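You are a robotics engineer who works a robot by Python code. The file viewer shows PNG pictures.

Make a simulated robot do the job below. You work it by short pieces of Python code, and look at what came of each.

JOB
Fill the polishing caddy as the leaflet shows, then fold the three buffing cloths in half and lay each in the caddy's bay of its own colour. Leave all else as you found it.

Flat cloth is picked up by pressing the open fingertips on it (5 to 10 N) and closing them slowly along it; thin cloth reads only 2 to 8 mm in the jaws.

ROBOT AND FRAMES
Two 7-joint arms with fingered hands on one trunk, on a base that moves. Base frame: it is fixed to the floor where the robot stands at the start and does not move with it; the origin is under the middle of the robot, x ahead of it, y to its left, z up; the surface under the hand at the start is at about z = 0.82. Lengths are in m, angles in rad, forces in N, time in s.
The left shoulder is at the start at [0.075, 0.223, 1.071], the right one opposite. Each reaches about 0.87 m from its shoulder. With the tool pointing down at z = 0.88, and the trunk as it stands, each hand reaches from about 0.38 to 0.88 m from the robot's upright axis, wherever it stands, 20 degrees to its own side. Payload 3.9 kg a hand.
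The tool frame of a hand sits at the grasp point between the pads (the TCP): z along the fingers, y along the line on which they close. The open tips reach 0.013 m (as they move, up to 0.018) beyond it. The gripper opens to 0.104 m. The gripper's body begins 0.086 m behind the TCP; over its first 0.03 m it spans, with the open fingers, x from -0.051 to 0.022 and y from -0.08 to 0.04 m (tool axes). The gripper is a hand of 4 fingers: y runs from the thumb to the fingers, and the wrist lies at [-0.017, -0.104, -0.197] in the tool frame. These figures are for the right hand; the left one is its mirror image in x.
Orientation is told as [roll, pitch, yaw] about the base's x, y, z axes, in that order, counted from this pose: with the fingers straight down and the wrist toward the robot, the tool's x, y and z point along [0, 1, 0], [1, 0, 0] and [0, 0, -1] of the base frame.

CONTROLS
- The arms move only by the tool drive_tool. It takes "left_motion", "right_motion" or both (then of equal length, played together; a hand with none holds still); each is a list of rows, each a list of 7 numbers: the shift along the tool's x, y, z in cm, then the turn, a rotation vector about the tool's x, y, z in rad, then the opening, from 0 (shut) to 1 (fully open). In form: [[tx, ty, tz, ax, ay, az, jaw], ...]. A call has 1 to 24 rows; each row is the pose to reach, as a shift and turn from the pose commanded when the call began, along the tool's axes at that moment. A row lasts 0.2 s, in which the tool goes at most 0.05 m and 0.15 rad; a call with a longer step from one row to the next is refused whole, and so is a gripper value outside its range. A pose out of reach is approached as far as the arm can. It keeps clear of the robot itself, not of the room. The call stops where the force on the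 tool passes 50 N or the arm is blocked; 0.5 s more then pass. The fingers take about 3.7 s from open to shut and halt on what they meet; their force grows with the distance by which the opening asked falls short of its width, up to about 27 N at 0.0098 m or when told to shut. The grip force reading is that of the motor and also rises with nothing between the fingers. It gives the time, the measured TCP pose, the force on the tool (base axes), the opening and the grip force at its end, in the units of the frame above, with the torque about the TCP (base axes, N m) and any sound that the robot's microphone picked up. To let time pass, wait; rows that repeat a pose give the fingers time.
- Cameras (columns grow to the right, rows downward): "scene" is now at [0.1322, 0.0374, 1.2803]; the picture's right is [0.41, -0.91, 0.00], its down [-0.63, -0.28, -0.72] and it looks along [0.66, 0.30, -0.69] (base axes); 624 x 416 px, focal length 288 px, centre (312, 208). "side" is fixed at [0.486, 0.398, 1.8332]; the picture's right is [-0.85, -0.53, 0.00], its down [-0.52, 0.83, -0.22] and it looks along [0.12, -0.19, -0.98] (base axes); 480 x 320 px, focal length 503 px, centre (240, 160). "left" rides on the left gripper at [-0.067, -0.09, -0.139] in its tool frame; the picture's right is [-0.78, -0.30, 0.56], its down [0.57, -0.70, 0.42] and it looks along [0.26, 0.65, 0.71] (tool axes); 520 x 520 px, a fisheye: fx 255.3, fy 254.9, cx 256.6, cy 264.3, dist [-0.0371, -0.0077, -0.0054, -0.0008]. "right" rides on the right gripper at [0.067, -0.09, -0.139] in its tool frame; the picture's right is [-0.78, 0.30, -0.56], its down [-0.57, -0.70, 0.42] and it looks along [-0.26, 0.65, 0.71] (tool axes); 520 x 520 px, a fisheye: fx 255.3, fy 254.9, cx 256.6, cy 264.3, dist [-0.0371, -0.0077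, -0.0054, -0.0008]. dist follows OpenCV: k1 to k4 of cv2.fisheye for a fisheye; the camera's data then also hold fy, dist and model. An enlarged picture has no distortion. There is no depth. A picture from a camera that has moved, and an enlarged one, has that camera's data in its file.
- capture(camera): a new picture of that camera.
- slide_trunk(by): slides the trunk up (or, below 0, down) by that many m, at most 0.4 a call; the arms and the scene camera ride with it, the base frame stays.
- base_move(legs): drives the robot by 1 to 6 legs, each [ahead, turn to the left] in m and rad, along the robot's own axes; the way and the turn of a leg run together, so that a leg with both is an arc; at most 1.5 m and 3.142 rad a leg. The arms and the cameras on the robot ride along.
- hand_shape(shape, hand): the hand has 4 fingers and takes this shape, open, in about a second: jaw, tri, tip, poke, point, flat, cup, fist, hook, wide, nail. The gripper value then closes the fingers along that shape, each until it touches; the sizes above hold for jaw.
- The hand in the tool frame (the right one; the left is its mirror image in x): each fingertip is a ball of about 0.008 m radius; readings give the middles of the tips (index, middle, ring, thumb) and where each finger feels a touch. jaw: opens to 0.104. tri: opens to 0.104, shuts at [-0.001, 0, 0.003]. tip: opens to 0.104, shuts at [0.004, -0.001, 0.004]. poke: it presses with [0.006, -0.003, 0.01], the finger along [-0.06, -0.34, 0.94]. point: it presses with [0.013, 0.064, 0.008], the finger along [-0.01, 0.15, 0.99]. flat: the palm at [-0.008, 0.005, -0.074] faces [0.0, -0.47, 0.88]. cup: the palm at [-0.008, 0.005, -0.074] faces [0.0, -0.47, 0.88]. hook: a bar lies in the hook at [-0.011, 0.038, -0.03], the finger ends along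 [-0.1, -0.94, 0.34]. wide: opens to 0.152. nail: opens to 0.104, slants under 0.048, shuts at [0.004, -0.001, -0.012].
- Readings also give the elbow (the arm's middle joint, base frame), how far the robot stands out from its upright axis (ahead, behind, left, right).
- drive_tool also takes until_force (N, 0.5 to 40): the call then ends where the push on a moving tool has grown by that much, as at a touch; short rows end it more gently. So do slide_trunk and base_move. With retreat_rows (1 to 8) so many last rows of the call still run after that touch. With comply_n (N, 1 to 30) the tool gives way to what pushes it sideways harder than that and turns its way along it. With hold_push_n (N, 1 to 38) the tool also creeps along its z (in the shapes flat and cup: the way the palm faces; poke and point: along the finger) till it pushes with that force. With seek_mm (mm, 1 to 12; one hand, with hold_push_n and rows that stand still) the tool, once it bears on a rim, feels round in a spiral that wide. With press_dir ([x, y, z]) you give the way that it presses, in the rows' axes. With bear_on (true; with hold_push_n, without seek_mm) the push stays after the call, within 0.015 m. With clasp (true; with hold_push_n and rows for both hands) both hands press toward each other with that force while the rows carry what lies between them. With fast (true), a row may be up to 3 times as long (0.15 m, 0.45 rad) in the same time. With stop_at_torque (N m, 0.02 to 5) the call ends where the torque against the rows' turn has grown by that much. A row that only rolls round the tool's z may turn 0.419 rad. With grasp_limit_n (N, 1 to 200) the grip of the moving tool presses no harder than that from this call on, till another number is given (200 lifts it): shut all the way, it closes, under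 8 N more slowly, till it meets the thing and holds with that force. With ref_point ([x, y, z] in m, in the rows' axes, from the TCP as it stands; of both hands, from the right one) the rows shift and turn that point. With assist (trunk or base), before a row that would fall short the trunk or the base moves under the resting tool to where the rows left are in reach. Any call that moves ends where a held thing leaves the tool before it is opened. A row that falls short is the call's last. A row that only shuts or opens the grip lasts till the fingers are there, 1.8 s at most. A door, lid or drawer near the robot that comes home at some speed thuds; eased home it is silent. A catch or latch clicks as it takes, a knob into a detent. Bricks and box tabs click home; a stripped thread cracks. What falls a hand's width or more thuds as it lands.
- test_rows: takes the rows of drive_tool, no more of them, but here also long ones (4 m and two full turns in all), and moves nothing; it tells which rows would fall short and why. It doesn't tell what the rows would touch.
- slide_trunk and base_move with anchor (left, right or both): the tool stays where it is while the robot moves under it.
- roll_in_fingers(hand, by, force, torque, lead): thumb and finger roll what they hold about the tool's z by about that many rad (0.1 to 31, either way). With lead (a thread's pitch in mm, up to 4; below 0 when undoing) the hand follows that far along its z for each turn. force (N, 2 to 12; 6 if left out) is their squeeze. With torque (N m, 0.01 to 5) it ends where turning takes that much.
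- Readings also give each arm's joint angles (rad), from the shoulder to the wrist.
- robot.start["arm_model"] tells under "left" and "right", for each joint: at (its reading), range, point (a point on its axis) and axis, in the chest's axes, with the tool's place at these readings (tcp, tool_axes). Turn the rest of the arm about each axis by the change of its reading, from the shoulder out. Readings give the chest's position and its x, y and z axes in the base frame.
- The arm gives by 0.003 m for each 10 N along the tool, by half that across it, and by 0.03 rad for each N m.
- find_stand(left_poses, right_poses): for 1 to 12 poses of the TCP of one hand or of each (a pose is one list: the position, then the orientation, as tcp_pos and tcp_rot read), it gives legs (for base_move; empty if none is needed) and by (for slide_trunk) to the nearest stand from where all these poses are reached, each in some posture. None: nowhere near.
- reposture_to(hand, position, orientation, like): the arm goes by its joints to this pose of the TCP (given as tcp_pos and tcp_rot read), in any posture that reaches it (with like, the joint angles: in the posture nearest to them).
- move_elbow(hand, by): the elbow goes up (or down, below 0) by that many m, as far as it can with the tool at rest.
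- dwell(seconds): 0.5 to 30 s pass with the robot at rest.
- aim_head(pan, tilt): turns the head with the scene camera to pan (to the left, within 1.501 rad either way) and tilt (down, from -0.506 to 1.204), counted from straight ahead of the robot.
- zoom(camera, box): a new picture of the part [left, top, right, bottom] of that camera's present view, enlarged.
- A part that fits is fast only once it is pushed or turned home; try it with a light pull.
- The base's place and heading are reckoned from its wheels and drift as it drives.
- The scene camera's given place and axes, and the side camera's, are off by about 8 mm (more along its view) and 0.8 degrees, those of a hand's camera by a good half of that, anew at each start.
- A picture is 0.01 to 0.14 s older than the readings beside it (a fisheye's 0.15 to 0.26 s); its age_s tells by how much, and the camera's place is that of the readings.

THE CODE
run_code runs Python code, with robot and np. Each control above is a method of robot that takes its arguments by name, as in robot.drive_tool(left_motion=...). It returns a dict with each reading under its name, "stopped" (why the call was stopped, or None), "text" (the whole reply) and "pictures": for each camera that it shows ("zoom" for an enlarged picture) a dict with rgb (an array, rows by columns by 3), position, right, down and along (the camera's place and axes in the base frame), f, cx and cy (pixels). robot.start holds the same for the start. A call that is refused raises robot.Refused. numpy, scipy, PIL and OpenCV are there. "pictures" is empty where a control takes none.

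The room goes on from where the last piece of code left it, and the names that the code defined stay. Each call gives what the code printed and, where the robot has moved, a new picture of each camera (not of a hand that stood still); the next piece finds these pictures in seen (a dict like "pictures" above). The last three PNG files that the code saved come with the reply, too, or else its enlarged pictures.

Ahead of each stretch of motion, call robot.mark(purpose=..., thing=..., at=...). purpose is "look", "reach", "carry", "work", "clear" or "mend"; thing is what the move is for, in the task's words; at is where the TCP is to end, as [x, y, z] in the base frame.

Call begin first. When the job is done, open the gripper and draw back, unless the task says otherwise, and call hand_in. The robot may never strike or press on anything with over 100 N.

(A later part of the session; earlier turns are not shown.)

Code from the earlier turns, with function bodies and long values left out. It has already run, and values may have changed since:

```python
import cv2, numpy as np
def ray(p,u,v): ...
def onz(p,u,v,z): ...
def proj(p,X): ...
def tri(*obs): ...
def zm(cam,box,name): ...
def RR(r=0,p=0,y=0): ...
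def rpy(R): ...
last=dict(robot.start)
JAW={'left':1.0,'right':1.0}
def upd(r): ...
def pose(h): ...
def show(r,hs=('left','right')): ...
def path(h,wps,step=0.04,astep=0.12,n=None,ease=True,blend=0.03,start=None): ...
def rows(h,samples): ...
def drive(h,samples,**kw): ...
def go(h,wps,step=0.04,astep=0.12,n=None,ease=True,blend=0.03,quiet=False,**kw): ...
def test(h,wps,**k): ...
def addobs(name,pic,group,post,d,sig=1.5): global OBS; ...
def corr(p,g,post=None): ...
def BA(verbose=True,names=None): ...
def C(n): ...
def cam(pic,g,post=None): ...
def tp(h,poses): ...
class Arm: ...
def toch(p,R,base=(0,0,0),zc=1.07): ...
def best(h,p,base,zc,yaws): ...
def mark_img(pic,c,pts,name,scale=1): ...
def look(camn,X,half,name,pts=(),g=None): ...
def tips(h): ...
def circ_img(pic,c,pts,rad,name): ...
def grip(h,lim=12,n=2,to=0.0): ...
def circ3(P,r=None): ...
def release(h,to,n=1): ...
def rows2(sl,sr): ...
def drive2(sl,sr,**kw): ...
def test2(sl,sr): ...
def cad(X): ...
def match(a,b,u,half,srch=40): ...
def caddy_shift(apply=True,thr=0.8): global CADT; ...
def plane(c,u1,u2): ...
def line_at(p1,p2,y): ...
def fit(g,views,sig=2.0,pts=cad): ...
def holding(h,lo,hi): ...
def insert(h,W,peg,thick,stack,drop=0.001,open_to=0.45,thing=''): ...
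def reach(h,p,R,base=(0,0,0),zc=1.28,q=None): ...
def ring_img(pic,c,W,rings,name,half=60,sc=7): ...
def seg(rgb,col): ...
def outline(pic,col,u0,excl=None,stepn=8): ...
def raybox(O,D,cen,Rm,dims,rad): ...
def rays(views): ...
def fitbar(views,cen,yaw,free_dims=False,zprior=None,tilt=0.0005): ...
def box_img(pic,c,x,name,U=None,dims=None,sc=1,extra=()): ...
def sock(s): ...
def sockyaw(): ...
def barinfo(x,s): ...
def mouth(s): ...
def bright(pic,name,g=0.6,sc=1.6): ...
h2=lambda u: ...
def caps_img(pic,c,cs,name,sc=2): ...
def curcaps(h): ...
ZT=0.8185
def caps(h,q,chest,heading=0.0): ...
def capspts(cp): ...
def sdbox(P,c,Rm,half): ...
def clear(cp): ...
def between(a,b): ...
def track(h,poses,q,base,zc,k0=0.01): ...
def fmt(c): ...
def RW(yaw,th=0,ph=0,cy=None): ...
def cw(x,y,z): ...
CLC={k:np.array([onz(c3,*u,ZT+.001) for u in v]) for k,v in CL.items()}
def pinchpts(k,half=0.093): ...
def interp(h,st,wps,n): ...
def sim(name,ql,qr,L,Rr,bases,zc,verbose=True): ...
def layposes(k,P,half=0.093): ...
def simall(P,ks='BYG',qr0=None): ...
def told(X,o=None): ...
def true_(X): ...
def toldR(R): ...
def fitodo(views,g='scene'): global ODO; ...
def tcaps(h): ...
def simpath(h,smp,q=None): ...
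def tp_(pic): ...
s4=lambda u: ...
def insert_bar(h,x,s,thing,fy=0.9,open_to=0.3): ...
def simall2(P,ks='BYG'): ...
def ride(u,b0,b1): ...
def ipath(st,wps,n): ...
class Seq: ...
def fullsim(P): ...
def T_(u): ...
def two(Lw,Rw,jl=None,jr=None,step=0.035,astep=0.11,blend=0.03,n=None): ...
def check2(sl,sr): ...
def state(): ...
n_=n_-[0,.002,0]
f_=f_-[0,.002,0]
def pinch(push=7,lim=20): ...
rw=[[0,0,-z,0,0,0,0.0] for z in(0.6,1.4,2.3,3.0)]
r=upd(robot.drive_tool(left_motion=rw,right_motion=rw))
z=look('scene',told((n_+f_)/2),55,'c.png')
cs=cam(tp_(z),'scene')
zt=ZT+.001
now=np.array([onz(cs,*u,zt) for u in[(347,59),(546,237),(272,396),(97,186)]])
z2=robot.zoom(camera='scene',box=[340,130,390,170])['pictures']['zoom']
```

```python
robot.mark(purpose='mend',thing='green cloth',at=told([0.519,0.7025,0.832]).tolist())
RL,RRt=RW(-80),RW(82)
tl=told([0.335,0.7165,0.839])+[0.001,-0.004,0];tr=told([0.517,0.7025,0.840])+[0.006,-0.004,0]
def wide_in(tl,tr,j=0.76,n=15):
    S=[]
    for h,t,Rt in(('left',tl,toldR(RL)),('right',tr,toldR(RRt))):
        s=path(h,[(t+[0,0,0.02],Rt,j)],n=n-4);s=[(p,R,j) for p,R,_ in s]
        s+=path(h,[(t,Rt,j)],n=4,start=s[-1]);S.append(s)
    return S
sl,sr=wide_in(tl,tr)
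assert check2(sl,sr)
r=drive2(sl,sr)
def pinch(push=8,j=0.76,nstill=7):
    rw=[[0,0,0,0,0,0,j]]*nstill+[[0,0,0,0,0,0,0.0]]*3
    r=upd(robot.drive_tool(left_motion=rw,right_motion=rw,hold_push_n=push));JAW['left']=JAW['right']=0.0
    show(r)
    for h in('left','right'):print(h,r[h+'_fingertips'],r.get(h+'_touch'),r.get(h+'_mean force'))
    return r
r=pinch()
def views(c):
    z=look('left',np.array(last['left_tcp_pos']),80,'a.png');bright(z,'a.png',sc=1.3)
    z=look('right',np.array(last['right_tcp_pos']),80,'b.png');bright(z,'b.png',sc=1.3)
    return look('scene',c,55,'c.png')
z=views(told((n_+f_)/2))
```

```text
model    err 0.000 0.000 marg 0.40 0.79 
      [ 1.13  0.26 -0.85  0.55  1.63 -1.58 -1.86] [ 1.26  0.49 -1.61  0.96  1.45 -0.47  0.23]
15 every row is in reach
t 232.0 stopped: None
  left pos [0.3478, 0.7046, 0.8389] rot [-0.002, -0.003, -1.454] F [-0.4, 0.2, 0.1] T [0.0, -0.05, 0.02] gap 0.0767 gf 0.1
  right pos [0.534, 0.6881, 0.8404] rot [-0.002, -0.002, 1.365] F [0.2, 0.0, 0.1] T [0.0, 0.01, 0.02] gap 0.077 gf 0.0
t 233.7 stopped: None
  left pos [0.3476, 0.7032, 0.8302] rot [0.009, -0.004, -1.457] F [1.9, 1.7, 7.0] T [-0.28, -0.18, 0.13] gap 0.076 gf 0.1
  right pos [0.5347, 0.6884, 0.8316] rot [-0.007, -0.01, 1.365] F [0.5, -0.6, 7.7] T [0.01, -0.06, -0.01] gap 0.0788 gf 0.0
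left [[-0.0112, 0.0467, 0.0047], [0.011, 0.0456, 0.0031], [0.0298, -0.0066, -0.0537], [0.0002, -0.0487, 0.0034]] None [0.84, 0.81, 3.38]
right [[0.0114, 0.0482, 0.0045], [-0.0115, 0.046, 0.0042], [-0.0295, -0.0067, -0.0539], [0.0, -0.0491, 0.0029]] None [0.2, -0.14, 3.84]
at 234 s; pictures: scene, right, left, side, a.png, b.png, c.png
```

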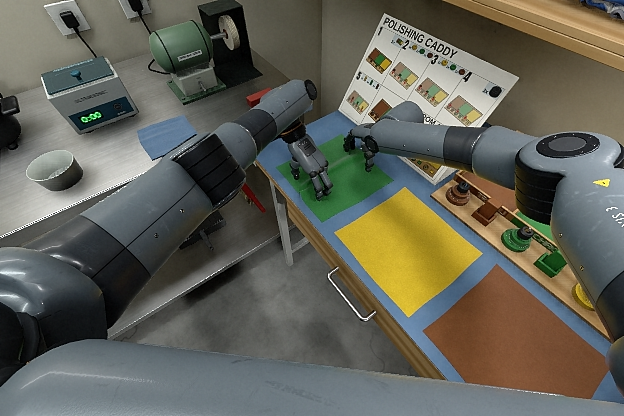

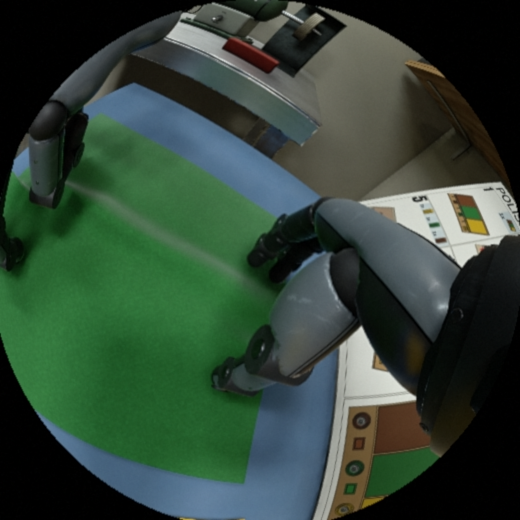

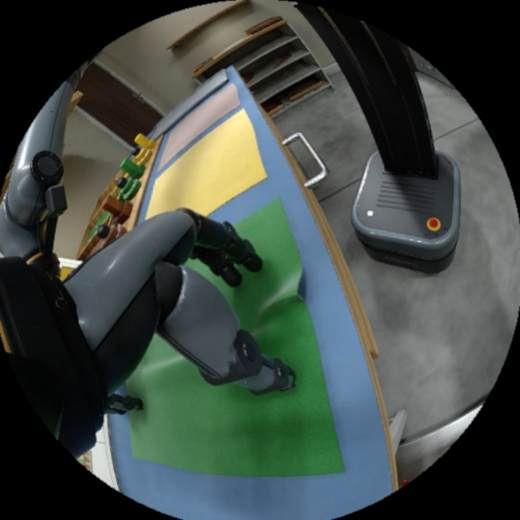

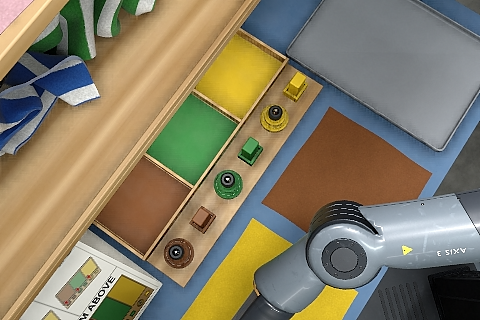

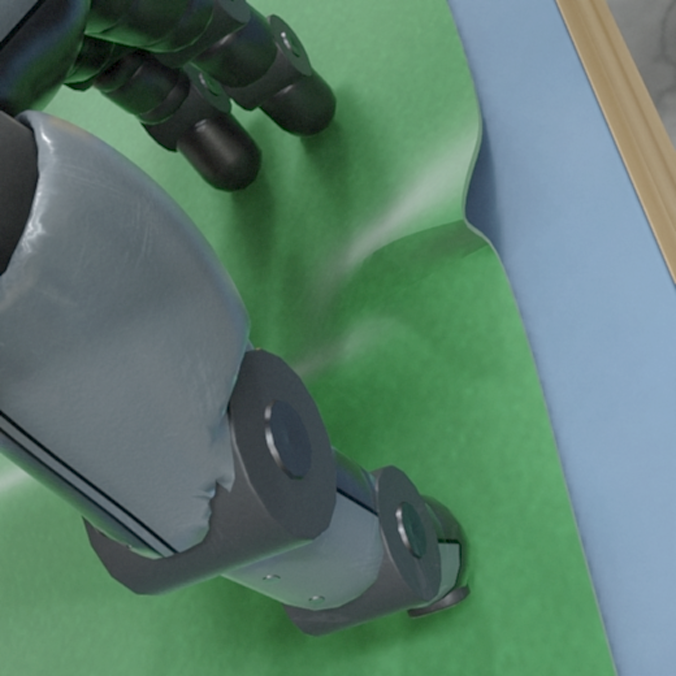

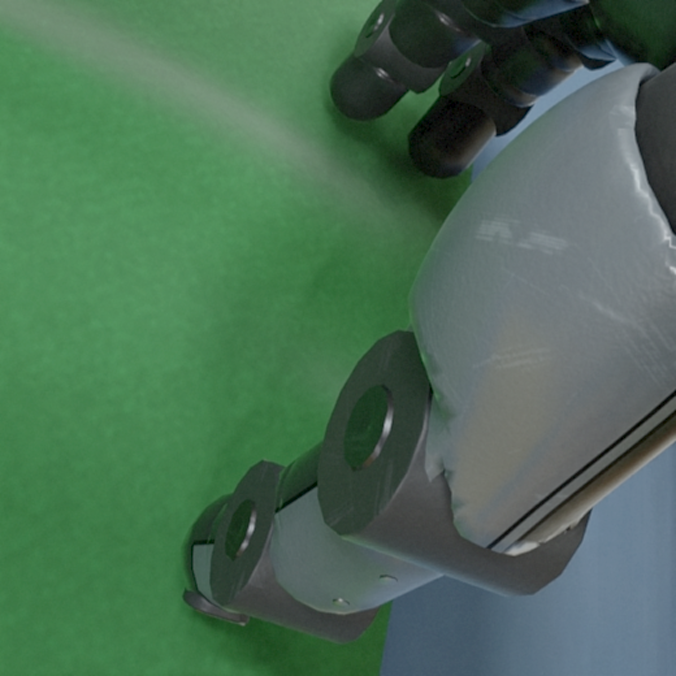

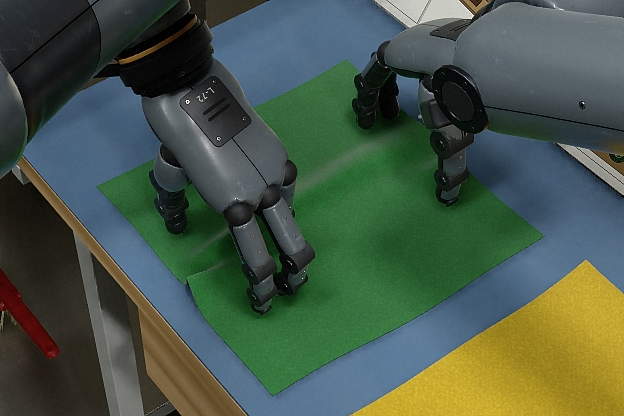

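```python
print(r['text'])
```

```text
t: 233.7
left_tcp_pos: [0.3476, 0.7032, 0.8302]
left_tcp_rot: [0.009, -0.004, -1.457]
left_force: [1.9, 1.7, 7.0]
left_mean force: [0.84, 0.81, 3.38]
left_ft_torque: [-0.28, -0.18, 0.13]
left_finger_gap: 0.076
left_grasp_force: 0.1
left_shape: tri
left_fingertips: [[-0.0112, 0.0467, 0.0047], [0.011, 0.0456, 0.0031], [0.0298, -0.0066, -0.0537], [0.0002, -0.0487, 0.0034]]
left_joint angles: [1.159, 0.162, -0.698, 0.37, 1.482, -1.592, -1.955]
left_elbow: [0.09, 0.6081, 1.1489]
left hand out of reach, approached as far as the arm can: row 6 (row 6: the arm is stretched; short by 0.0 m and 0.0 rad)
right_tcp_pos: [0.5347, 0.6884, 0.8316]
right_tcp_rot: [-0.007, -0.01, 1.365]
right_force: [0.5, -0.6, 7.7]
right_mean force: [0.2, -0.14, 3.84]
right_ft_torque: [0.01, -0.06, -0.01]
right_finger_gap: 0.0788
right_grasp_force: 0.0
right_shape: tri
right_fingertips: [[0.0114, 0.0482, 0.0045], [-0.0115, 0.046, 0.0042], [-0.0295, -0.0067, -0.0539], [0.0, -0.0491, 0.0029]]
right_joint angles: [1.293, 0.456, -1.71, 0.918, 1.531, -0.408, 0.225]
right_elbow: [0.4071, 0.2902, 1.182]
left joints allow a turn about the tool's z of: [0.0, -3.491]
right joints allow a turn about the tool's z of: [0.0, 0.0]
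trunk travel left (down, up): [-0.695, 0.245]
robot x, y, heading: [-0.0387, 0.2254, 0.763]
stands out: [0.81, 0.24, 0.29, 0.34]
chest position: [-0.0385, 0.2216, 1.2427]
chest axes: [[0.724, 0.6898, 0.0013], [-0.6898, 0.724, 0.0002], [-0.0009, -0.001, 1.0]]
head pan, tilt: [0.12, 0.949]
at 234 s; pictures: none, as the robot has not moved
```

```python
rw=[[0,0,0,0,0,0,0.0]]*3
r=upd(robot.drive_tool(left_motion=rw,right_motion=rw));JAW['left']=JAW['right']=0.0
show(r)
for h in('left','right'):print(h,r[h+'_fingertips'],r.get(h+'_touch'),r.get(h+'_mean force'))
print([l for l in r['text'].split('\n') if 'reach' in l])
z=views(told((n_+f_)/2))
```

```text
t 237.0 stopped: None
  left pos [0.3467, 0.7014, 0.8305] rot [0.002, -0.003, -1.461] F [1.6, -2.7, 6.6] T [-0.17, -0.05, 0.09] gap 0.0144 gf 27.2
  right pos [0.5328, 0.6885, 0.8327] rot [-0.002, -0.007, 1.373] F [-1.3, -0.4, 8.8] T [-0.03, 0.09, 0.02] gap 0.0072 gf 26.7
left [[-0.0079, 0.0179, 0.0037], [0.0112, 0.0126, 0.0017], [0.0301, -0.0056, -0.0635], [-0.003, 0.0037, -0.0035]] None [0.61, -1.82, 6.34]
right [[0.0071, 0.0005, 0.0021], [-0.0116, 0.0093, -0.001], [-0.0299, -0.0051, -0.0626], [-0.0024, -0.0029, -0.002]] None [0.4, 0.1, 6.78]
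[]
at 237 s; pictures: scene, right, left, side, a.png, b.png, c.png
```

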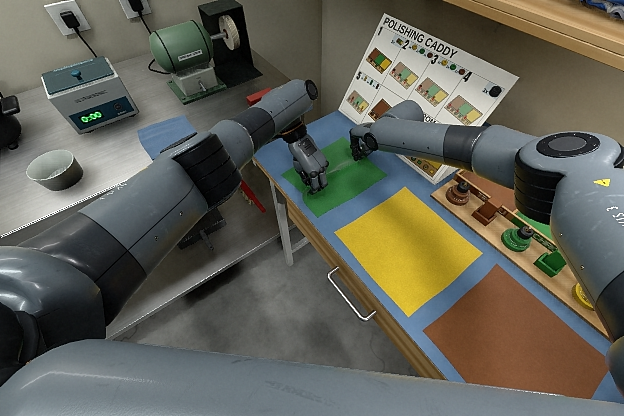

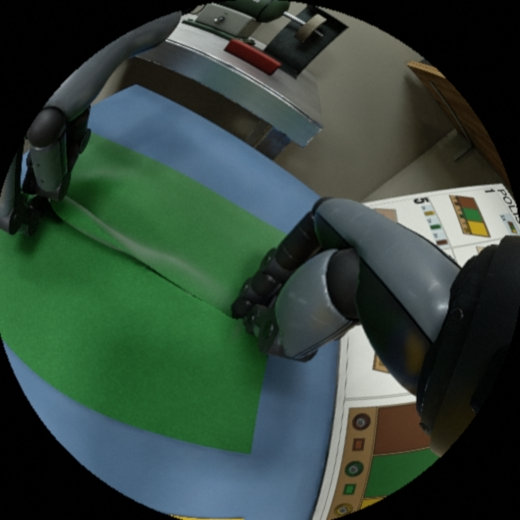

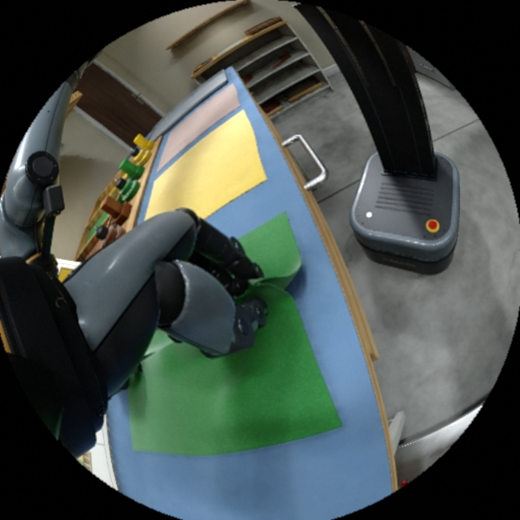

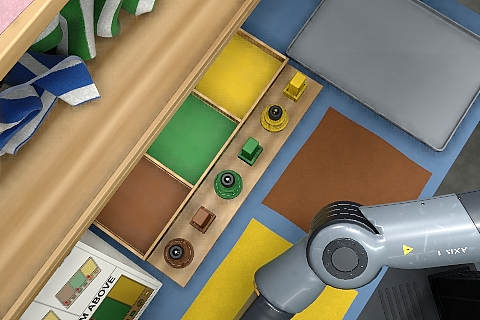

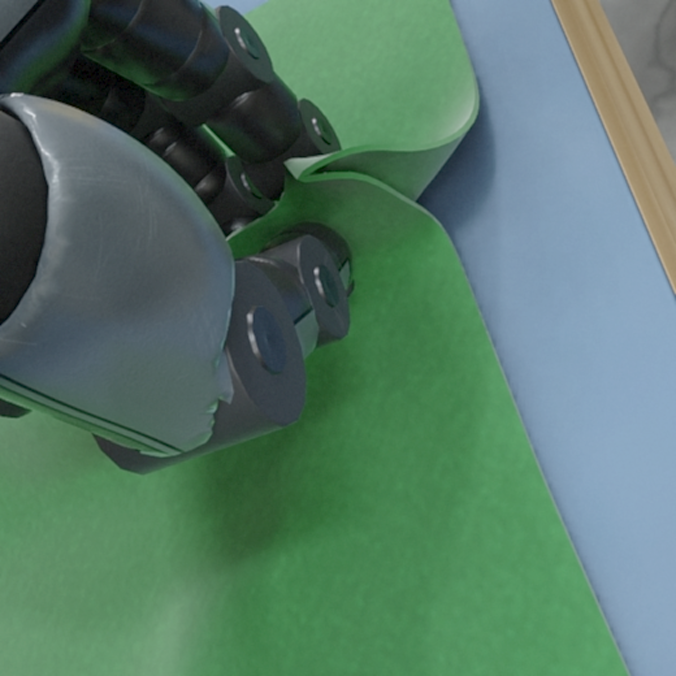

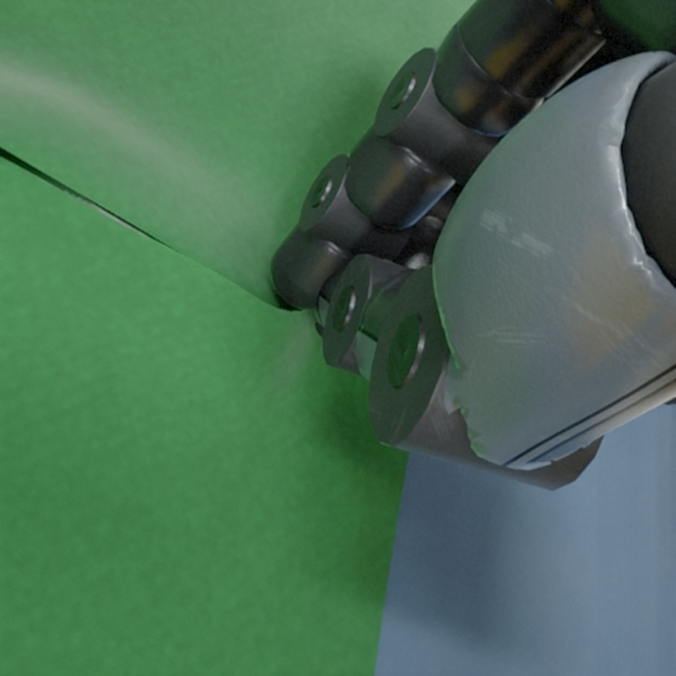

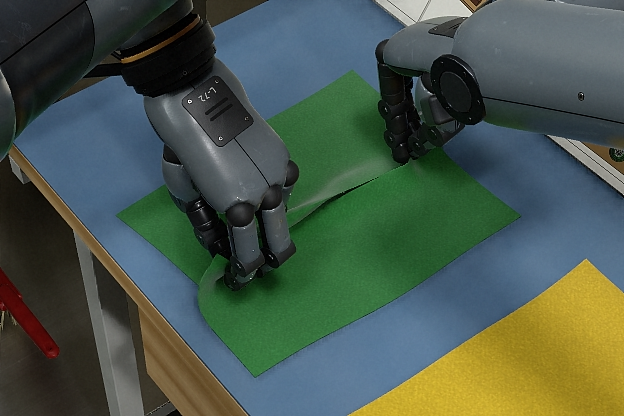

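```python
cs=cam(tp_(z),'scene');zt=ZT+.001
now=np.array([onz(cs,*u,zt) for u in[(351,69),(522,215),(252,377),(117,216)]]);print(np.round(now[:,:2],4))
z2=robot.zoom(camera='scene',box=[335,130,385,170])['pictures']['zoom'];bright(z2,'a.png',sc=1.6)
z2=robot.zoom(camera='right',box=[150,240,290,380])['pictures']['zoom'];bright(z2,'b.png',sc=1.6)
z2=robot.zoom(camera='left',box=[100,320,200,420])['pictures']['zoom'];bright(z2,'c.png',sc=1.6)
```

```text
[[0.5537 0.8089]
 [0.5419 0.6049]
 [0.2904 0.6221]
 [0.3045 0.8007]]
at 237 s; pictures: a.png, b.png, c.png
```

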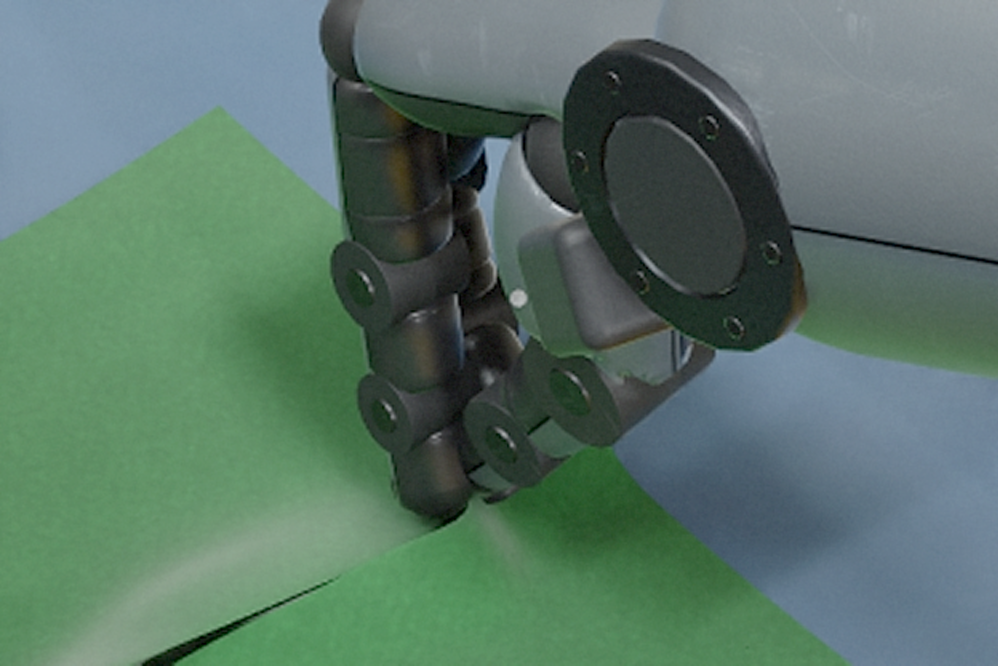

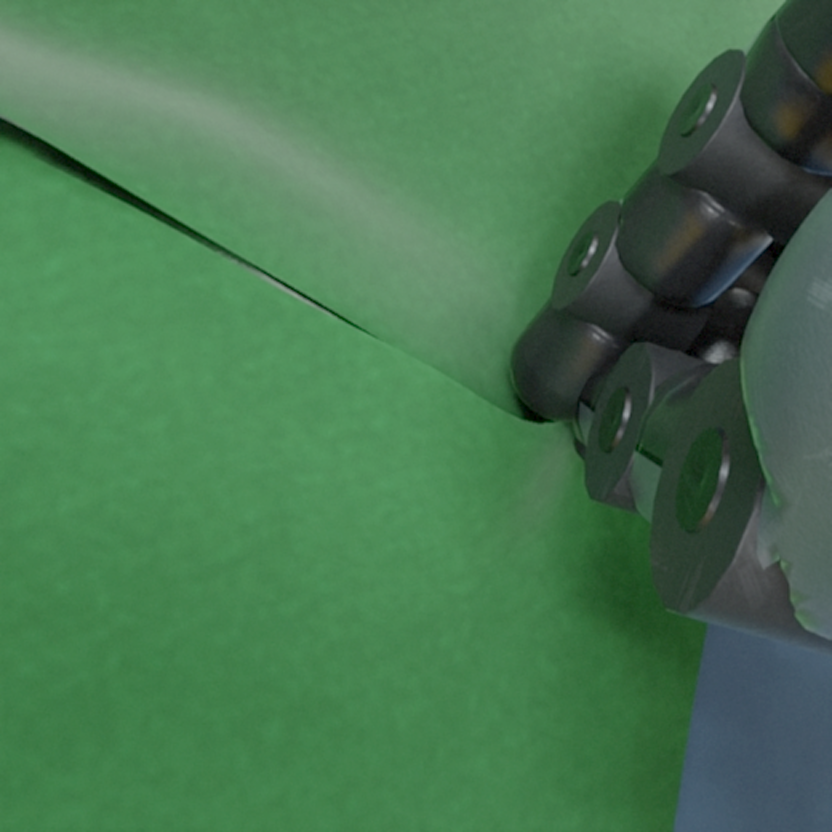

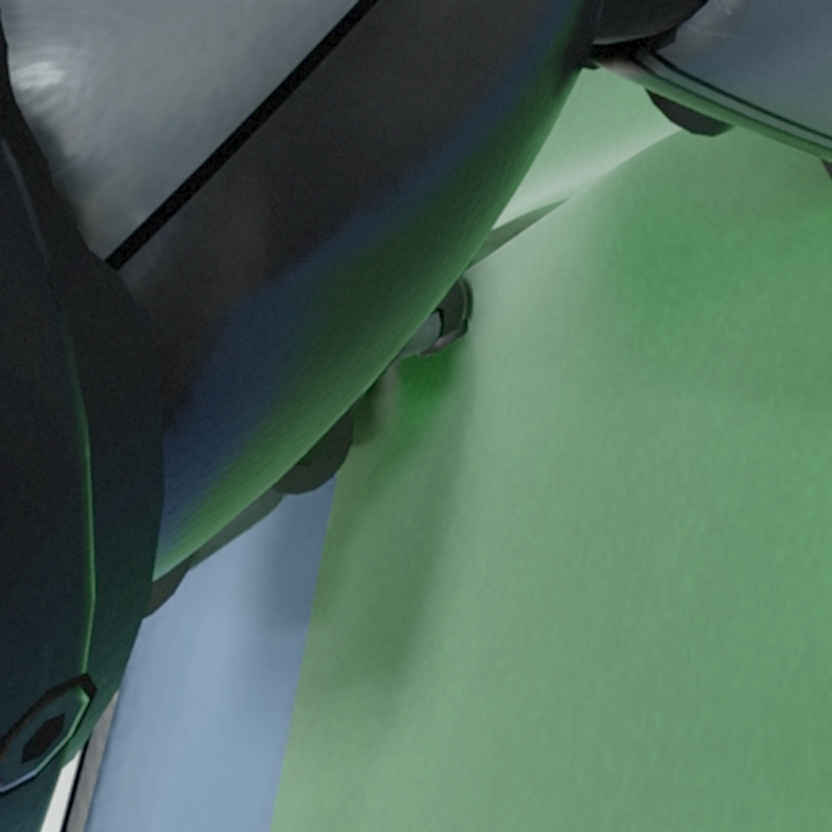

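```python
rw=[[0,0,-z,0,0,0,0.0] for z in(0.5,1.1,1.8,2.5,3.0)]
r=upd(robot.drive_tool(left_motion=rw,right_motion=rw));show(r)
for h in('left','right'):print(h,r[h+'_fingertips'],r.get(h+'_touch'))
z=views(told((n_+f_)/2))
```

```text
t 238.6 stopped: stopped in row 5 (right hand): the held thing left the tool; the commanded pose is now the measured one
  left pos [0.3467, 0.7052, 0.8545] rot [-0.002, 0.002, -1.461] F [-0.2, 0.2, -0.2] T [-0.03, -0.02, 0.01] gap 0.0086 gf 27.0
  right pos [0.5345, 0.6877, 0.8543] rot [-0.002, 0.0, 1.373] F [0.2, 0.2, 0.1] T [-0.03, 0.01, 0.02] gap 0.0 gf 0.0
left [[-0.0082, 0.0177, 0.0052], [0.0111, 0.0124, 0.0025], [0.0296, -0.0054, -0.0645], [-0.0023, 0.0036, -0.003]] None
right [[0.0075, 0.0029, 0.0038], [-0.0109, 0.0092, 0.003], [-0.03, -0.007, -0.0569], [-0.0021, -0.005, 0.0018]] None
at 239 s; pictures: scene, right, left, side, a.png, b.png, c.png
```

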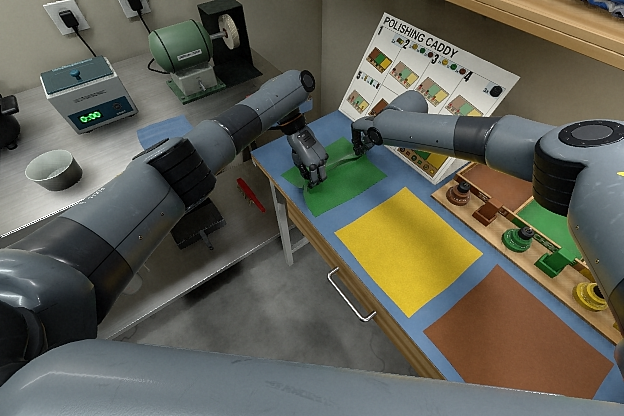

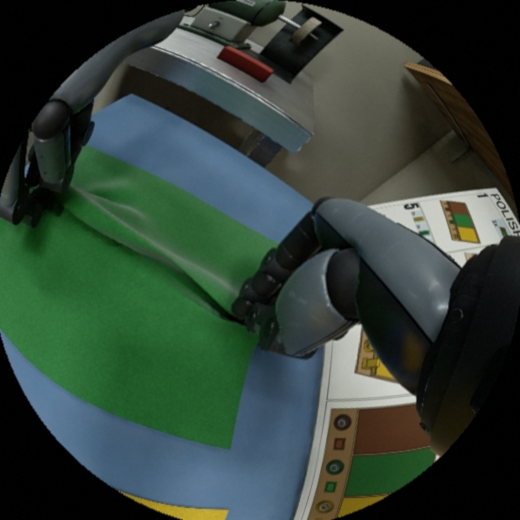

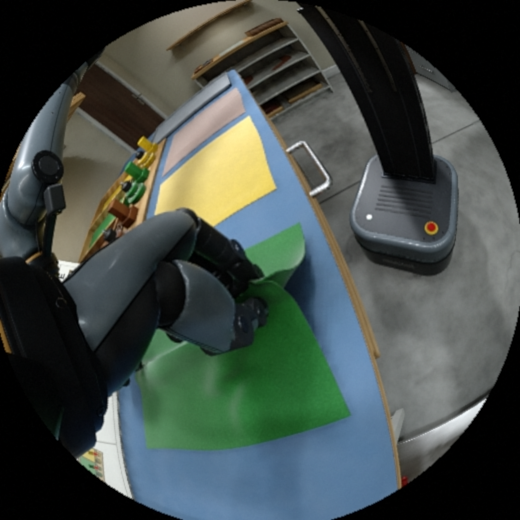

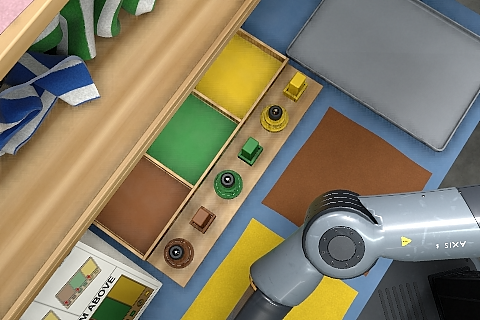

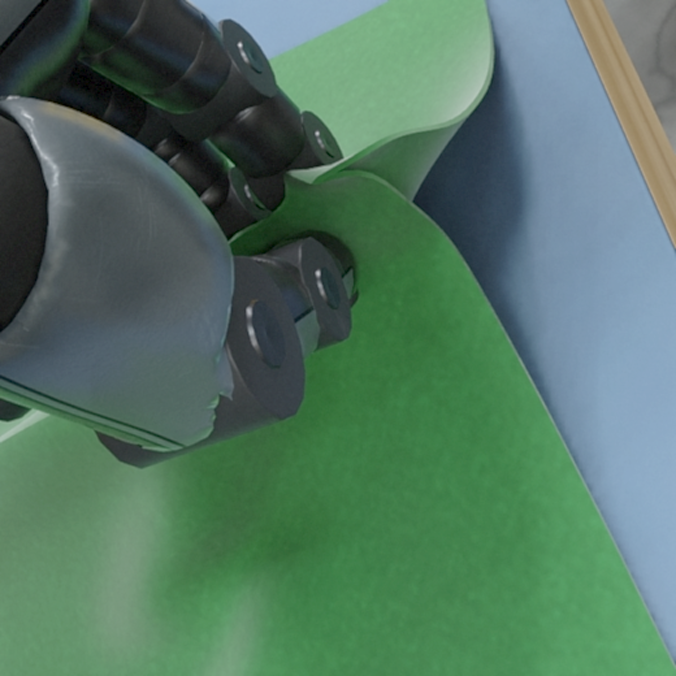

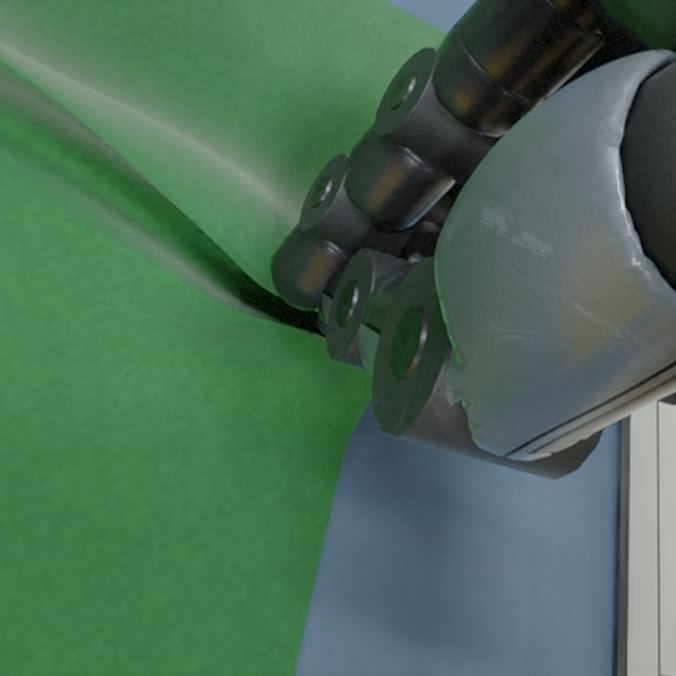

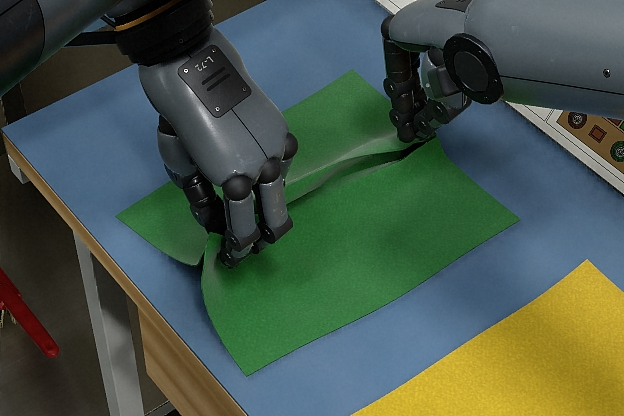

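```python
za=robot.zoom(camera='scene',box=[325,135,385,175])['pictures']['zoom'];bright(za,'a.png',sc=1.6)
zb=robot.zoom(camera='right',box=[120,230,290,400])['pictures']['zoom'];bright(zb,'b.png',sc=1.6)
cs=cam(tp_(z),'scene');zt=ZT+.001
now=np.array([onz(cs,*u,zt) for u in[(351,69),(520,219),(247,377),(116,216)]]);print(np.round(now[:,:2],4))
print(true_(pose('left')[0]),true_(pose('right')[0]))
```

```text
[[0.553  0.8085]
 [0.5374 0.6037]
 [0.2883 0.625 ]
 [0.3043 0.8011]]
[0.3353 0.7127 0.8545] [0.5234 0.6983 0.8543]
at 239 s; pictures: a.png, b.png
```

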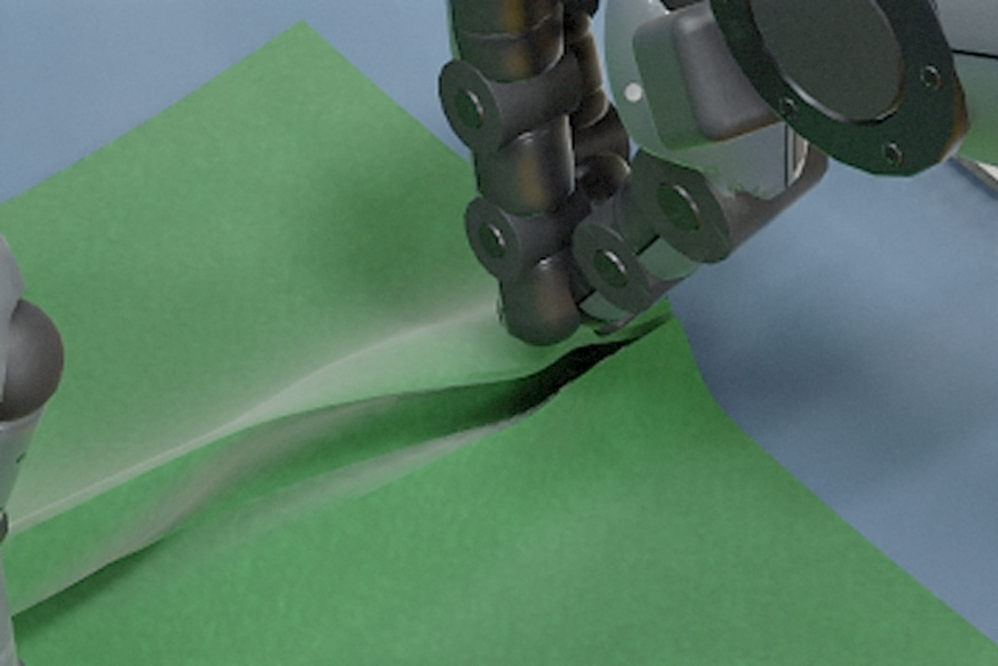

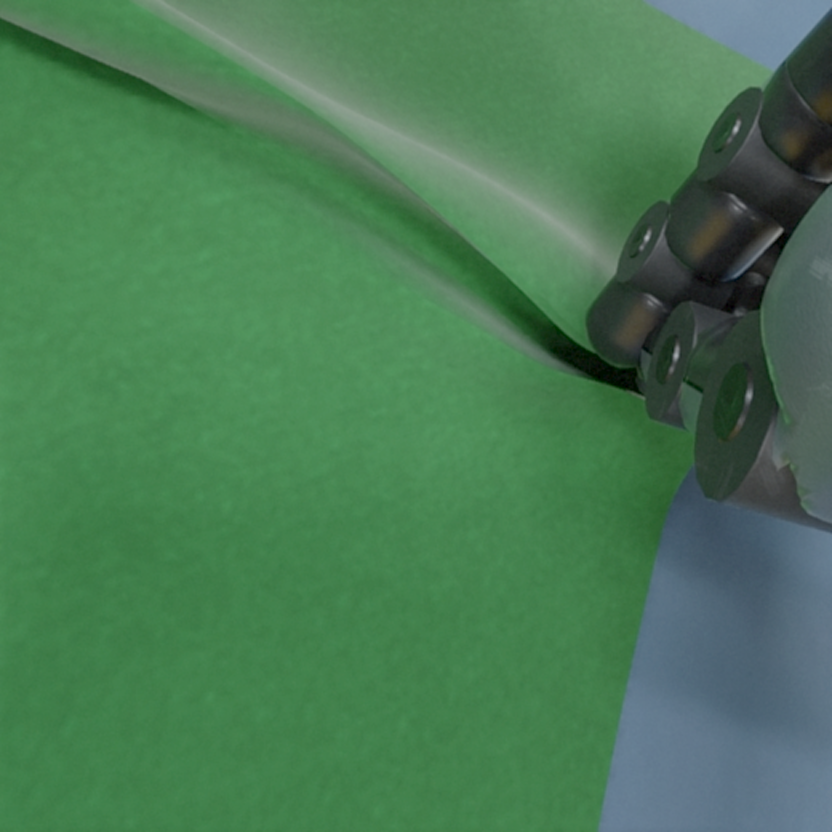

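```python
robot.mark(purpose='mend',thing='green cloth',at=told([0.509,0.705,0.832]).tolist())
RRt=RW(88)
tr=told([0.509,0.7055,0.838])+[0.006,-0.004,0]
s=path('right',[(tr+[0,0,0.024],toldR(RRt),0.55)],n=8);s=[(p,R,0.55) for p,R,_ in s]
s+=path('right',[(tr,toldR(RRt),0.55)],n=3,start=s[-1])
tx=robot.test_rows(right_motion=rows('right',s))['text'];print(tx[:100])
assert tx.startswith('every')
r=drive('right',s);show(r)
rw=[[0,0,0,0,0,0,0.55]]*5+[[0,0,0,0,0,0,0.95]]*1
r=upd(robot.drive_tool(right_motion=rw,hold_push_n=6));JAW['right']=0.95;show(r);print(r['right_fingertips'])
z=views(told((n_+f_)/2))
```

```text
every row is in reach
right fingertips at the last pose, as now bent (base frame): [[0.52, 0.695, 0.
t 241.3 stopped: None
  left pos [0.3467, 0.7053, 0.8542] rot [-0.002, 0.002, -1.461] F [-0.3, 0.2, -0.2] T [-0.03, -0.05, 0.02] gap 0.0086 gf 27.0
  right pos [0.5264, 0.6907, 0.8381] rot [-0.002, 0.0, 1.473] F [0.3, 0.0, 0.2] T [-0.01, 0.03, 0.03] gap 0.0565 gf 0.1
t 244.2 stopped: None
  left pos [0.3463, 0.7053, 0.8545] rot [0.0, 0.002, -1.461] F [-0.2, 0.2, 0.0] T [0.0, -0.05, 0.01] gap 0.0086 gf 26.9
  right pos [0.5265, 0.6928, 0.831] rot [-0.005, -0.009, 1.473] F [0.8, 2.0, 7.3] T [0.04, -0.07, -0.05] gap 0.094 gf 2.0
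[[0.0111, 0.0503, 0.0048], [-0.0111, 0.0588, 0.0036], [-0.0292, -0.0074, -0.0582], [0.0, -0.0537, 0.0027]]
at 244 s; pictures: scene, right, side, a.png, b.png, c.png
```

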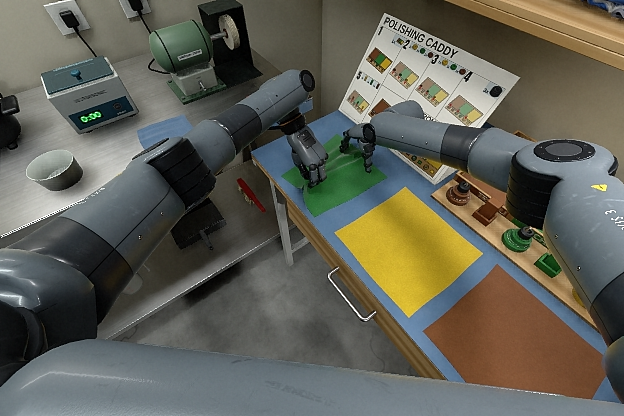

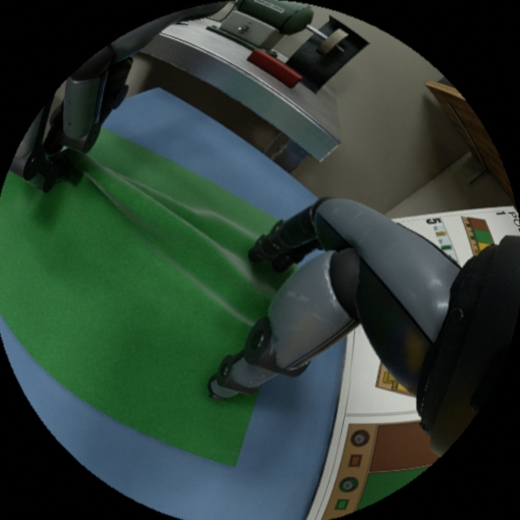

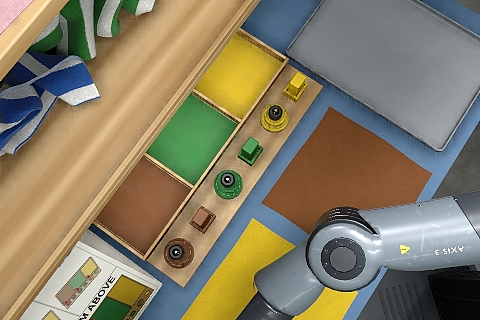

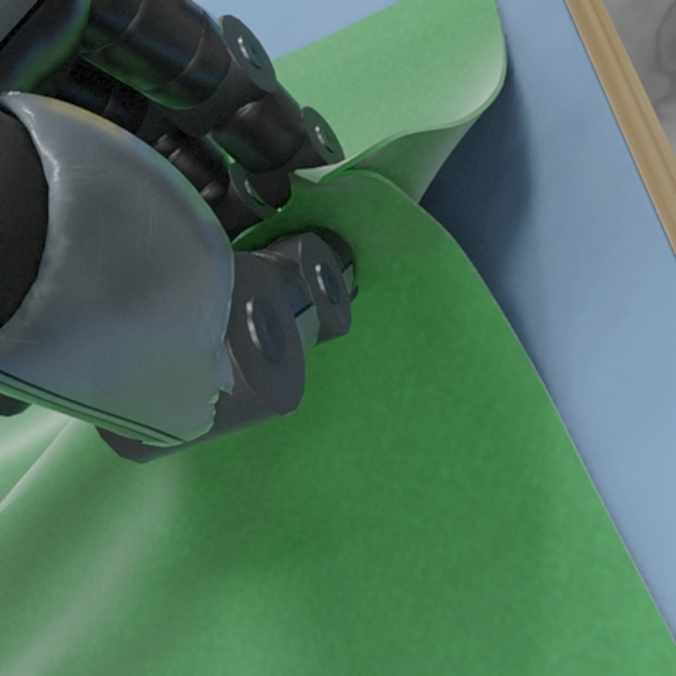

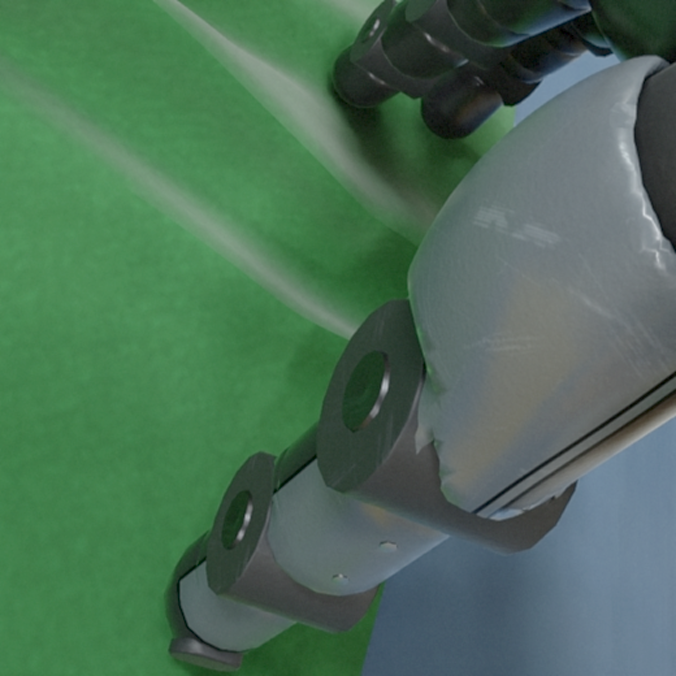

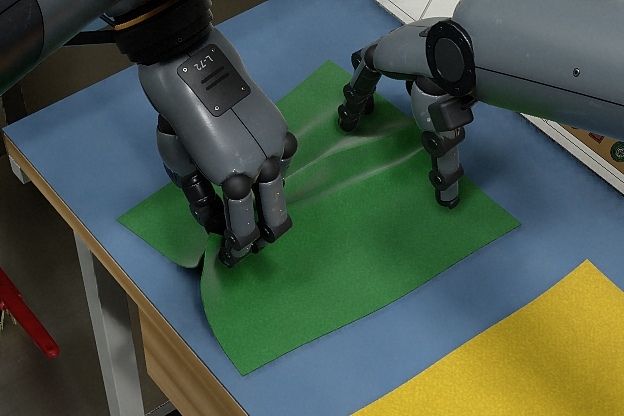

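```python
import inspect
state()
```

```text
L [1.101, 0.312, -0.819, 0.679, 1.613, -1.604, -1.791]  
R [1.257, 0.429, -1.58, 0.86, 1.641, -0.48, -0.065]  (np.float64(0.076), 'palm2', 'cam') [-0.0383, 0.2227, 1.2419]
at 244 s; pictures: none, as the robot has not moved
```

```python
robot.mark(purpose='work',thing='green buffing cloth',at=[0.5265,0.6928,0.831])
r=upd(robot.drive_tool(right_motion=[[0,0,0,0,0,0,0.0]]*3));JAW['right']=0.0
show(r);print(r['text'])
z=views(told([0.42,0.71,0.83]))
```

```text
t 245.5 stopped: None
  left pos [0.3454, 0.7059, 0.8548] rot [0.0, 0.002, -1.459] F [-0.4, 0.1, 0.0] T [0.0, -0.05, 0.02] gap 0.0086 gf 27.0
  right pos [0.5252, 0.6935, 0.8304] rot [-0.004, -0.003, 1.475] F [0.9, 2.2, 4.3] T [0.08, -0.02, -0.02] gap 0.0198 gf 26.6
t: 245.5
left_tcp_pos: [0.3454, 0.7059, 0.8548]
left_tcp_rot: [0.0, 0.002, -1.459]
left_force: [-0.4, 0.1, 0.0]
left_mean force: [-0.33, 0.18, -0.01]
left_ft_torque: [0.0, -0.05, 0.02]
left_finger_gap: 0.0086
left_grasp_force: 27.0
left_shape: tri
left_fingertips: [[-0.0082, 0.0177, 0.0052], [0.0111, 0.0124, 0.0025], [0.0296, -0.0054, -0.0645], [-0.0023, 0.0036, -0.003]]
left_joint angles: [1.098, 0.316, -0.817, 0.688, 1.613, -1.606, -1.787]
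left_elbow: [0.055, 0.6401, 1.139]
right_tcp_pos: [0.5252, 0.6935, 0.8304]
right_tcp_rot: [-0.004, -0.003, 1.475]
right_force: [0.9, 2.2, 4.3]
right_mean force: [0.33, -1.17, 8.07]
right_ft_torque: [0.08, -0.02, -0.02]
right_finger_gap: 0.0198
right_grasp_force: 26.6
right_shape: tri
right_fingertips: [[0.008, 0.0155, 0.0029], [-0.0103, 0.0127, 0.0004], [-0.0299, -0.0039, -0.0639], [0.0025, 0.0006, -0.0054]]
right_joint angles: [1.257, 0.429, -1.58, 0.862, 1.641, -0.485, -0.061]
right_elbow: [0.4019, 0.2929, 1.172]
right joints allow a turn about the tool's z of: [0.0, 0.0]
trunk travel left (down, up): [-0.695, 0.245]
robot x, y, heading: [-0.0386, 0.2255, 0.764]
stands out: [0.79, 0.24, 0.32, 0.33]
chest position: [-0.0382, 0.2231, 1.2418]
chest axes: [[0.723, 0.6908, 0.0004], [-0.6908, 0.723, -0.0004], [-0.0006, 0.0, 1.0]]
head pan, tilt: [0.12, 0.949]
at 246 s; pictures: scene, right, side, a.png, b.png, c.png
```

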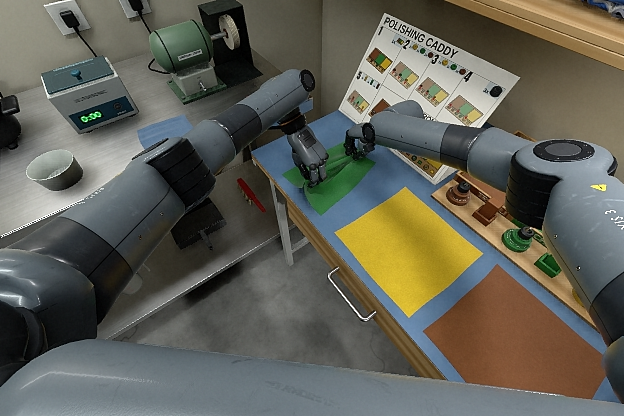

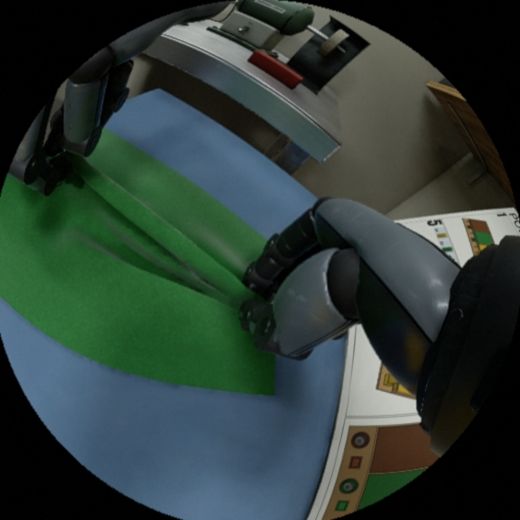

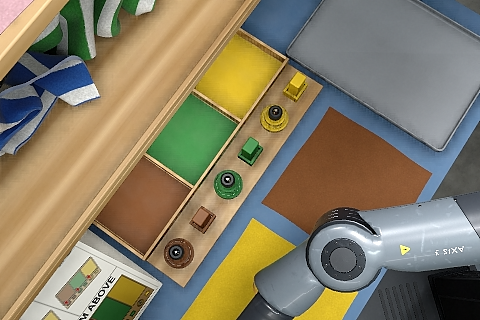

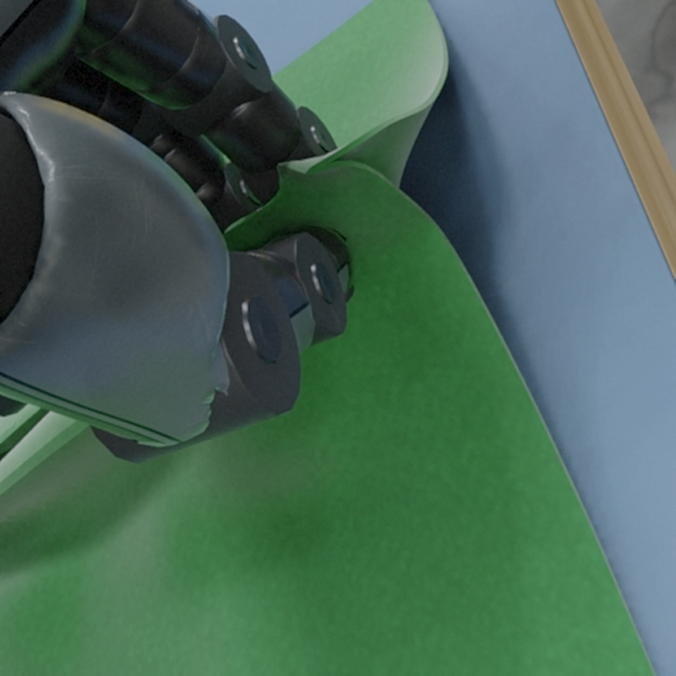

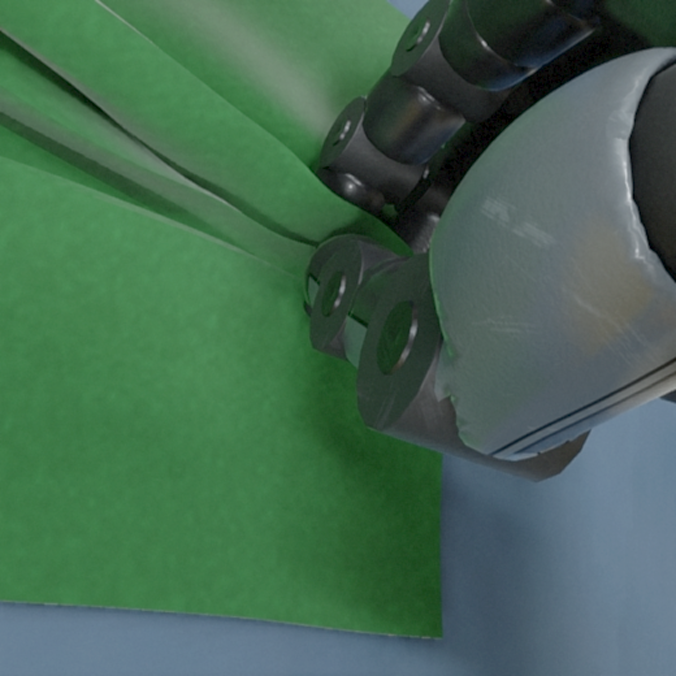

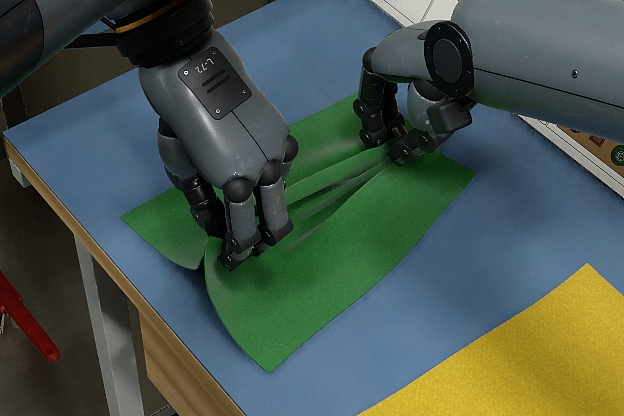

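```python
robot.mark(purpose='work',thing='green buffing cloth',at=[0.5252,0.6935,0.8548])
r=upd(robot.drive_tool(right_motion=[[0,0,-0.4,0,0,0,0.0],[0,0,-1.2,0,0,0,0.0],[0,0,-2.0,0,0,0,0.0],[0,0,-2.6,0,0,0,0.0]]));JAW['right']=0.0
show(r);print(r['right_fingertips'],r.get('right_touch'))
z=views(told([0.42,0.71,0.83]))
```

```text
t 247.5 stopped: None
  left pos [0.3473, 0.7055, 0.8544] rot [-0.002, 0.001, -1.461] F [-0.1, 0.2, 0.0] T [-0.01, -0.02, 0.01] gap 0.0086 gf 26.7
  right pos [0.5267, 0.6906, 0.8534] rot [-0.002, 0.0, 1.473] F [-0.1, -0.2, 0.1] T [0.03, 0.0, 0.0] gap 0.0047 gf 27.3
[[0.0082, 0.0115, 0.0046], [-0.0111, 0.0102, 0.0033], [-0.0299, -0.0039, -0.0639], [0.001, -0.0019, -0.0015]] None
at 247 s; pictures: scene, right, side, a.png, b.png, c.png
```

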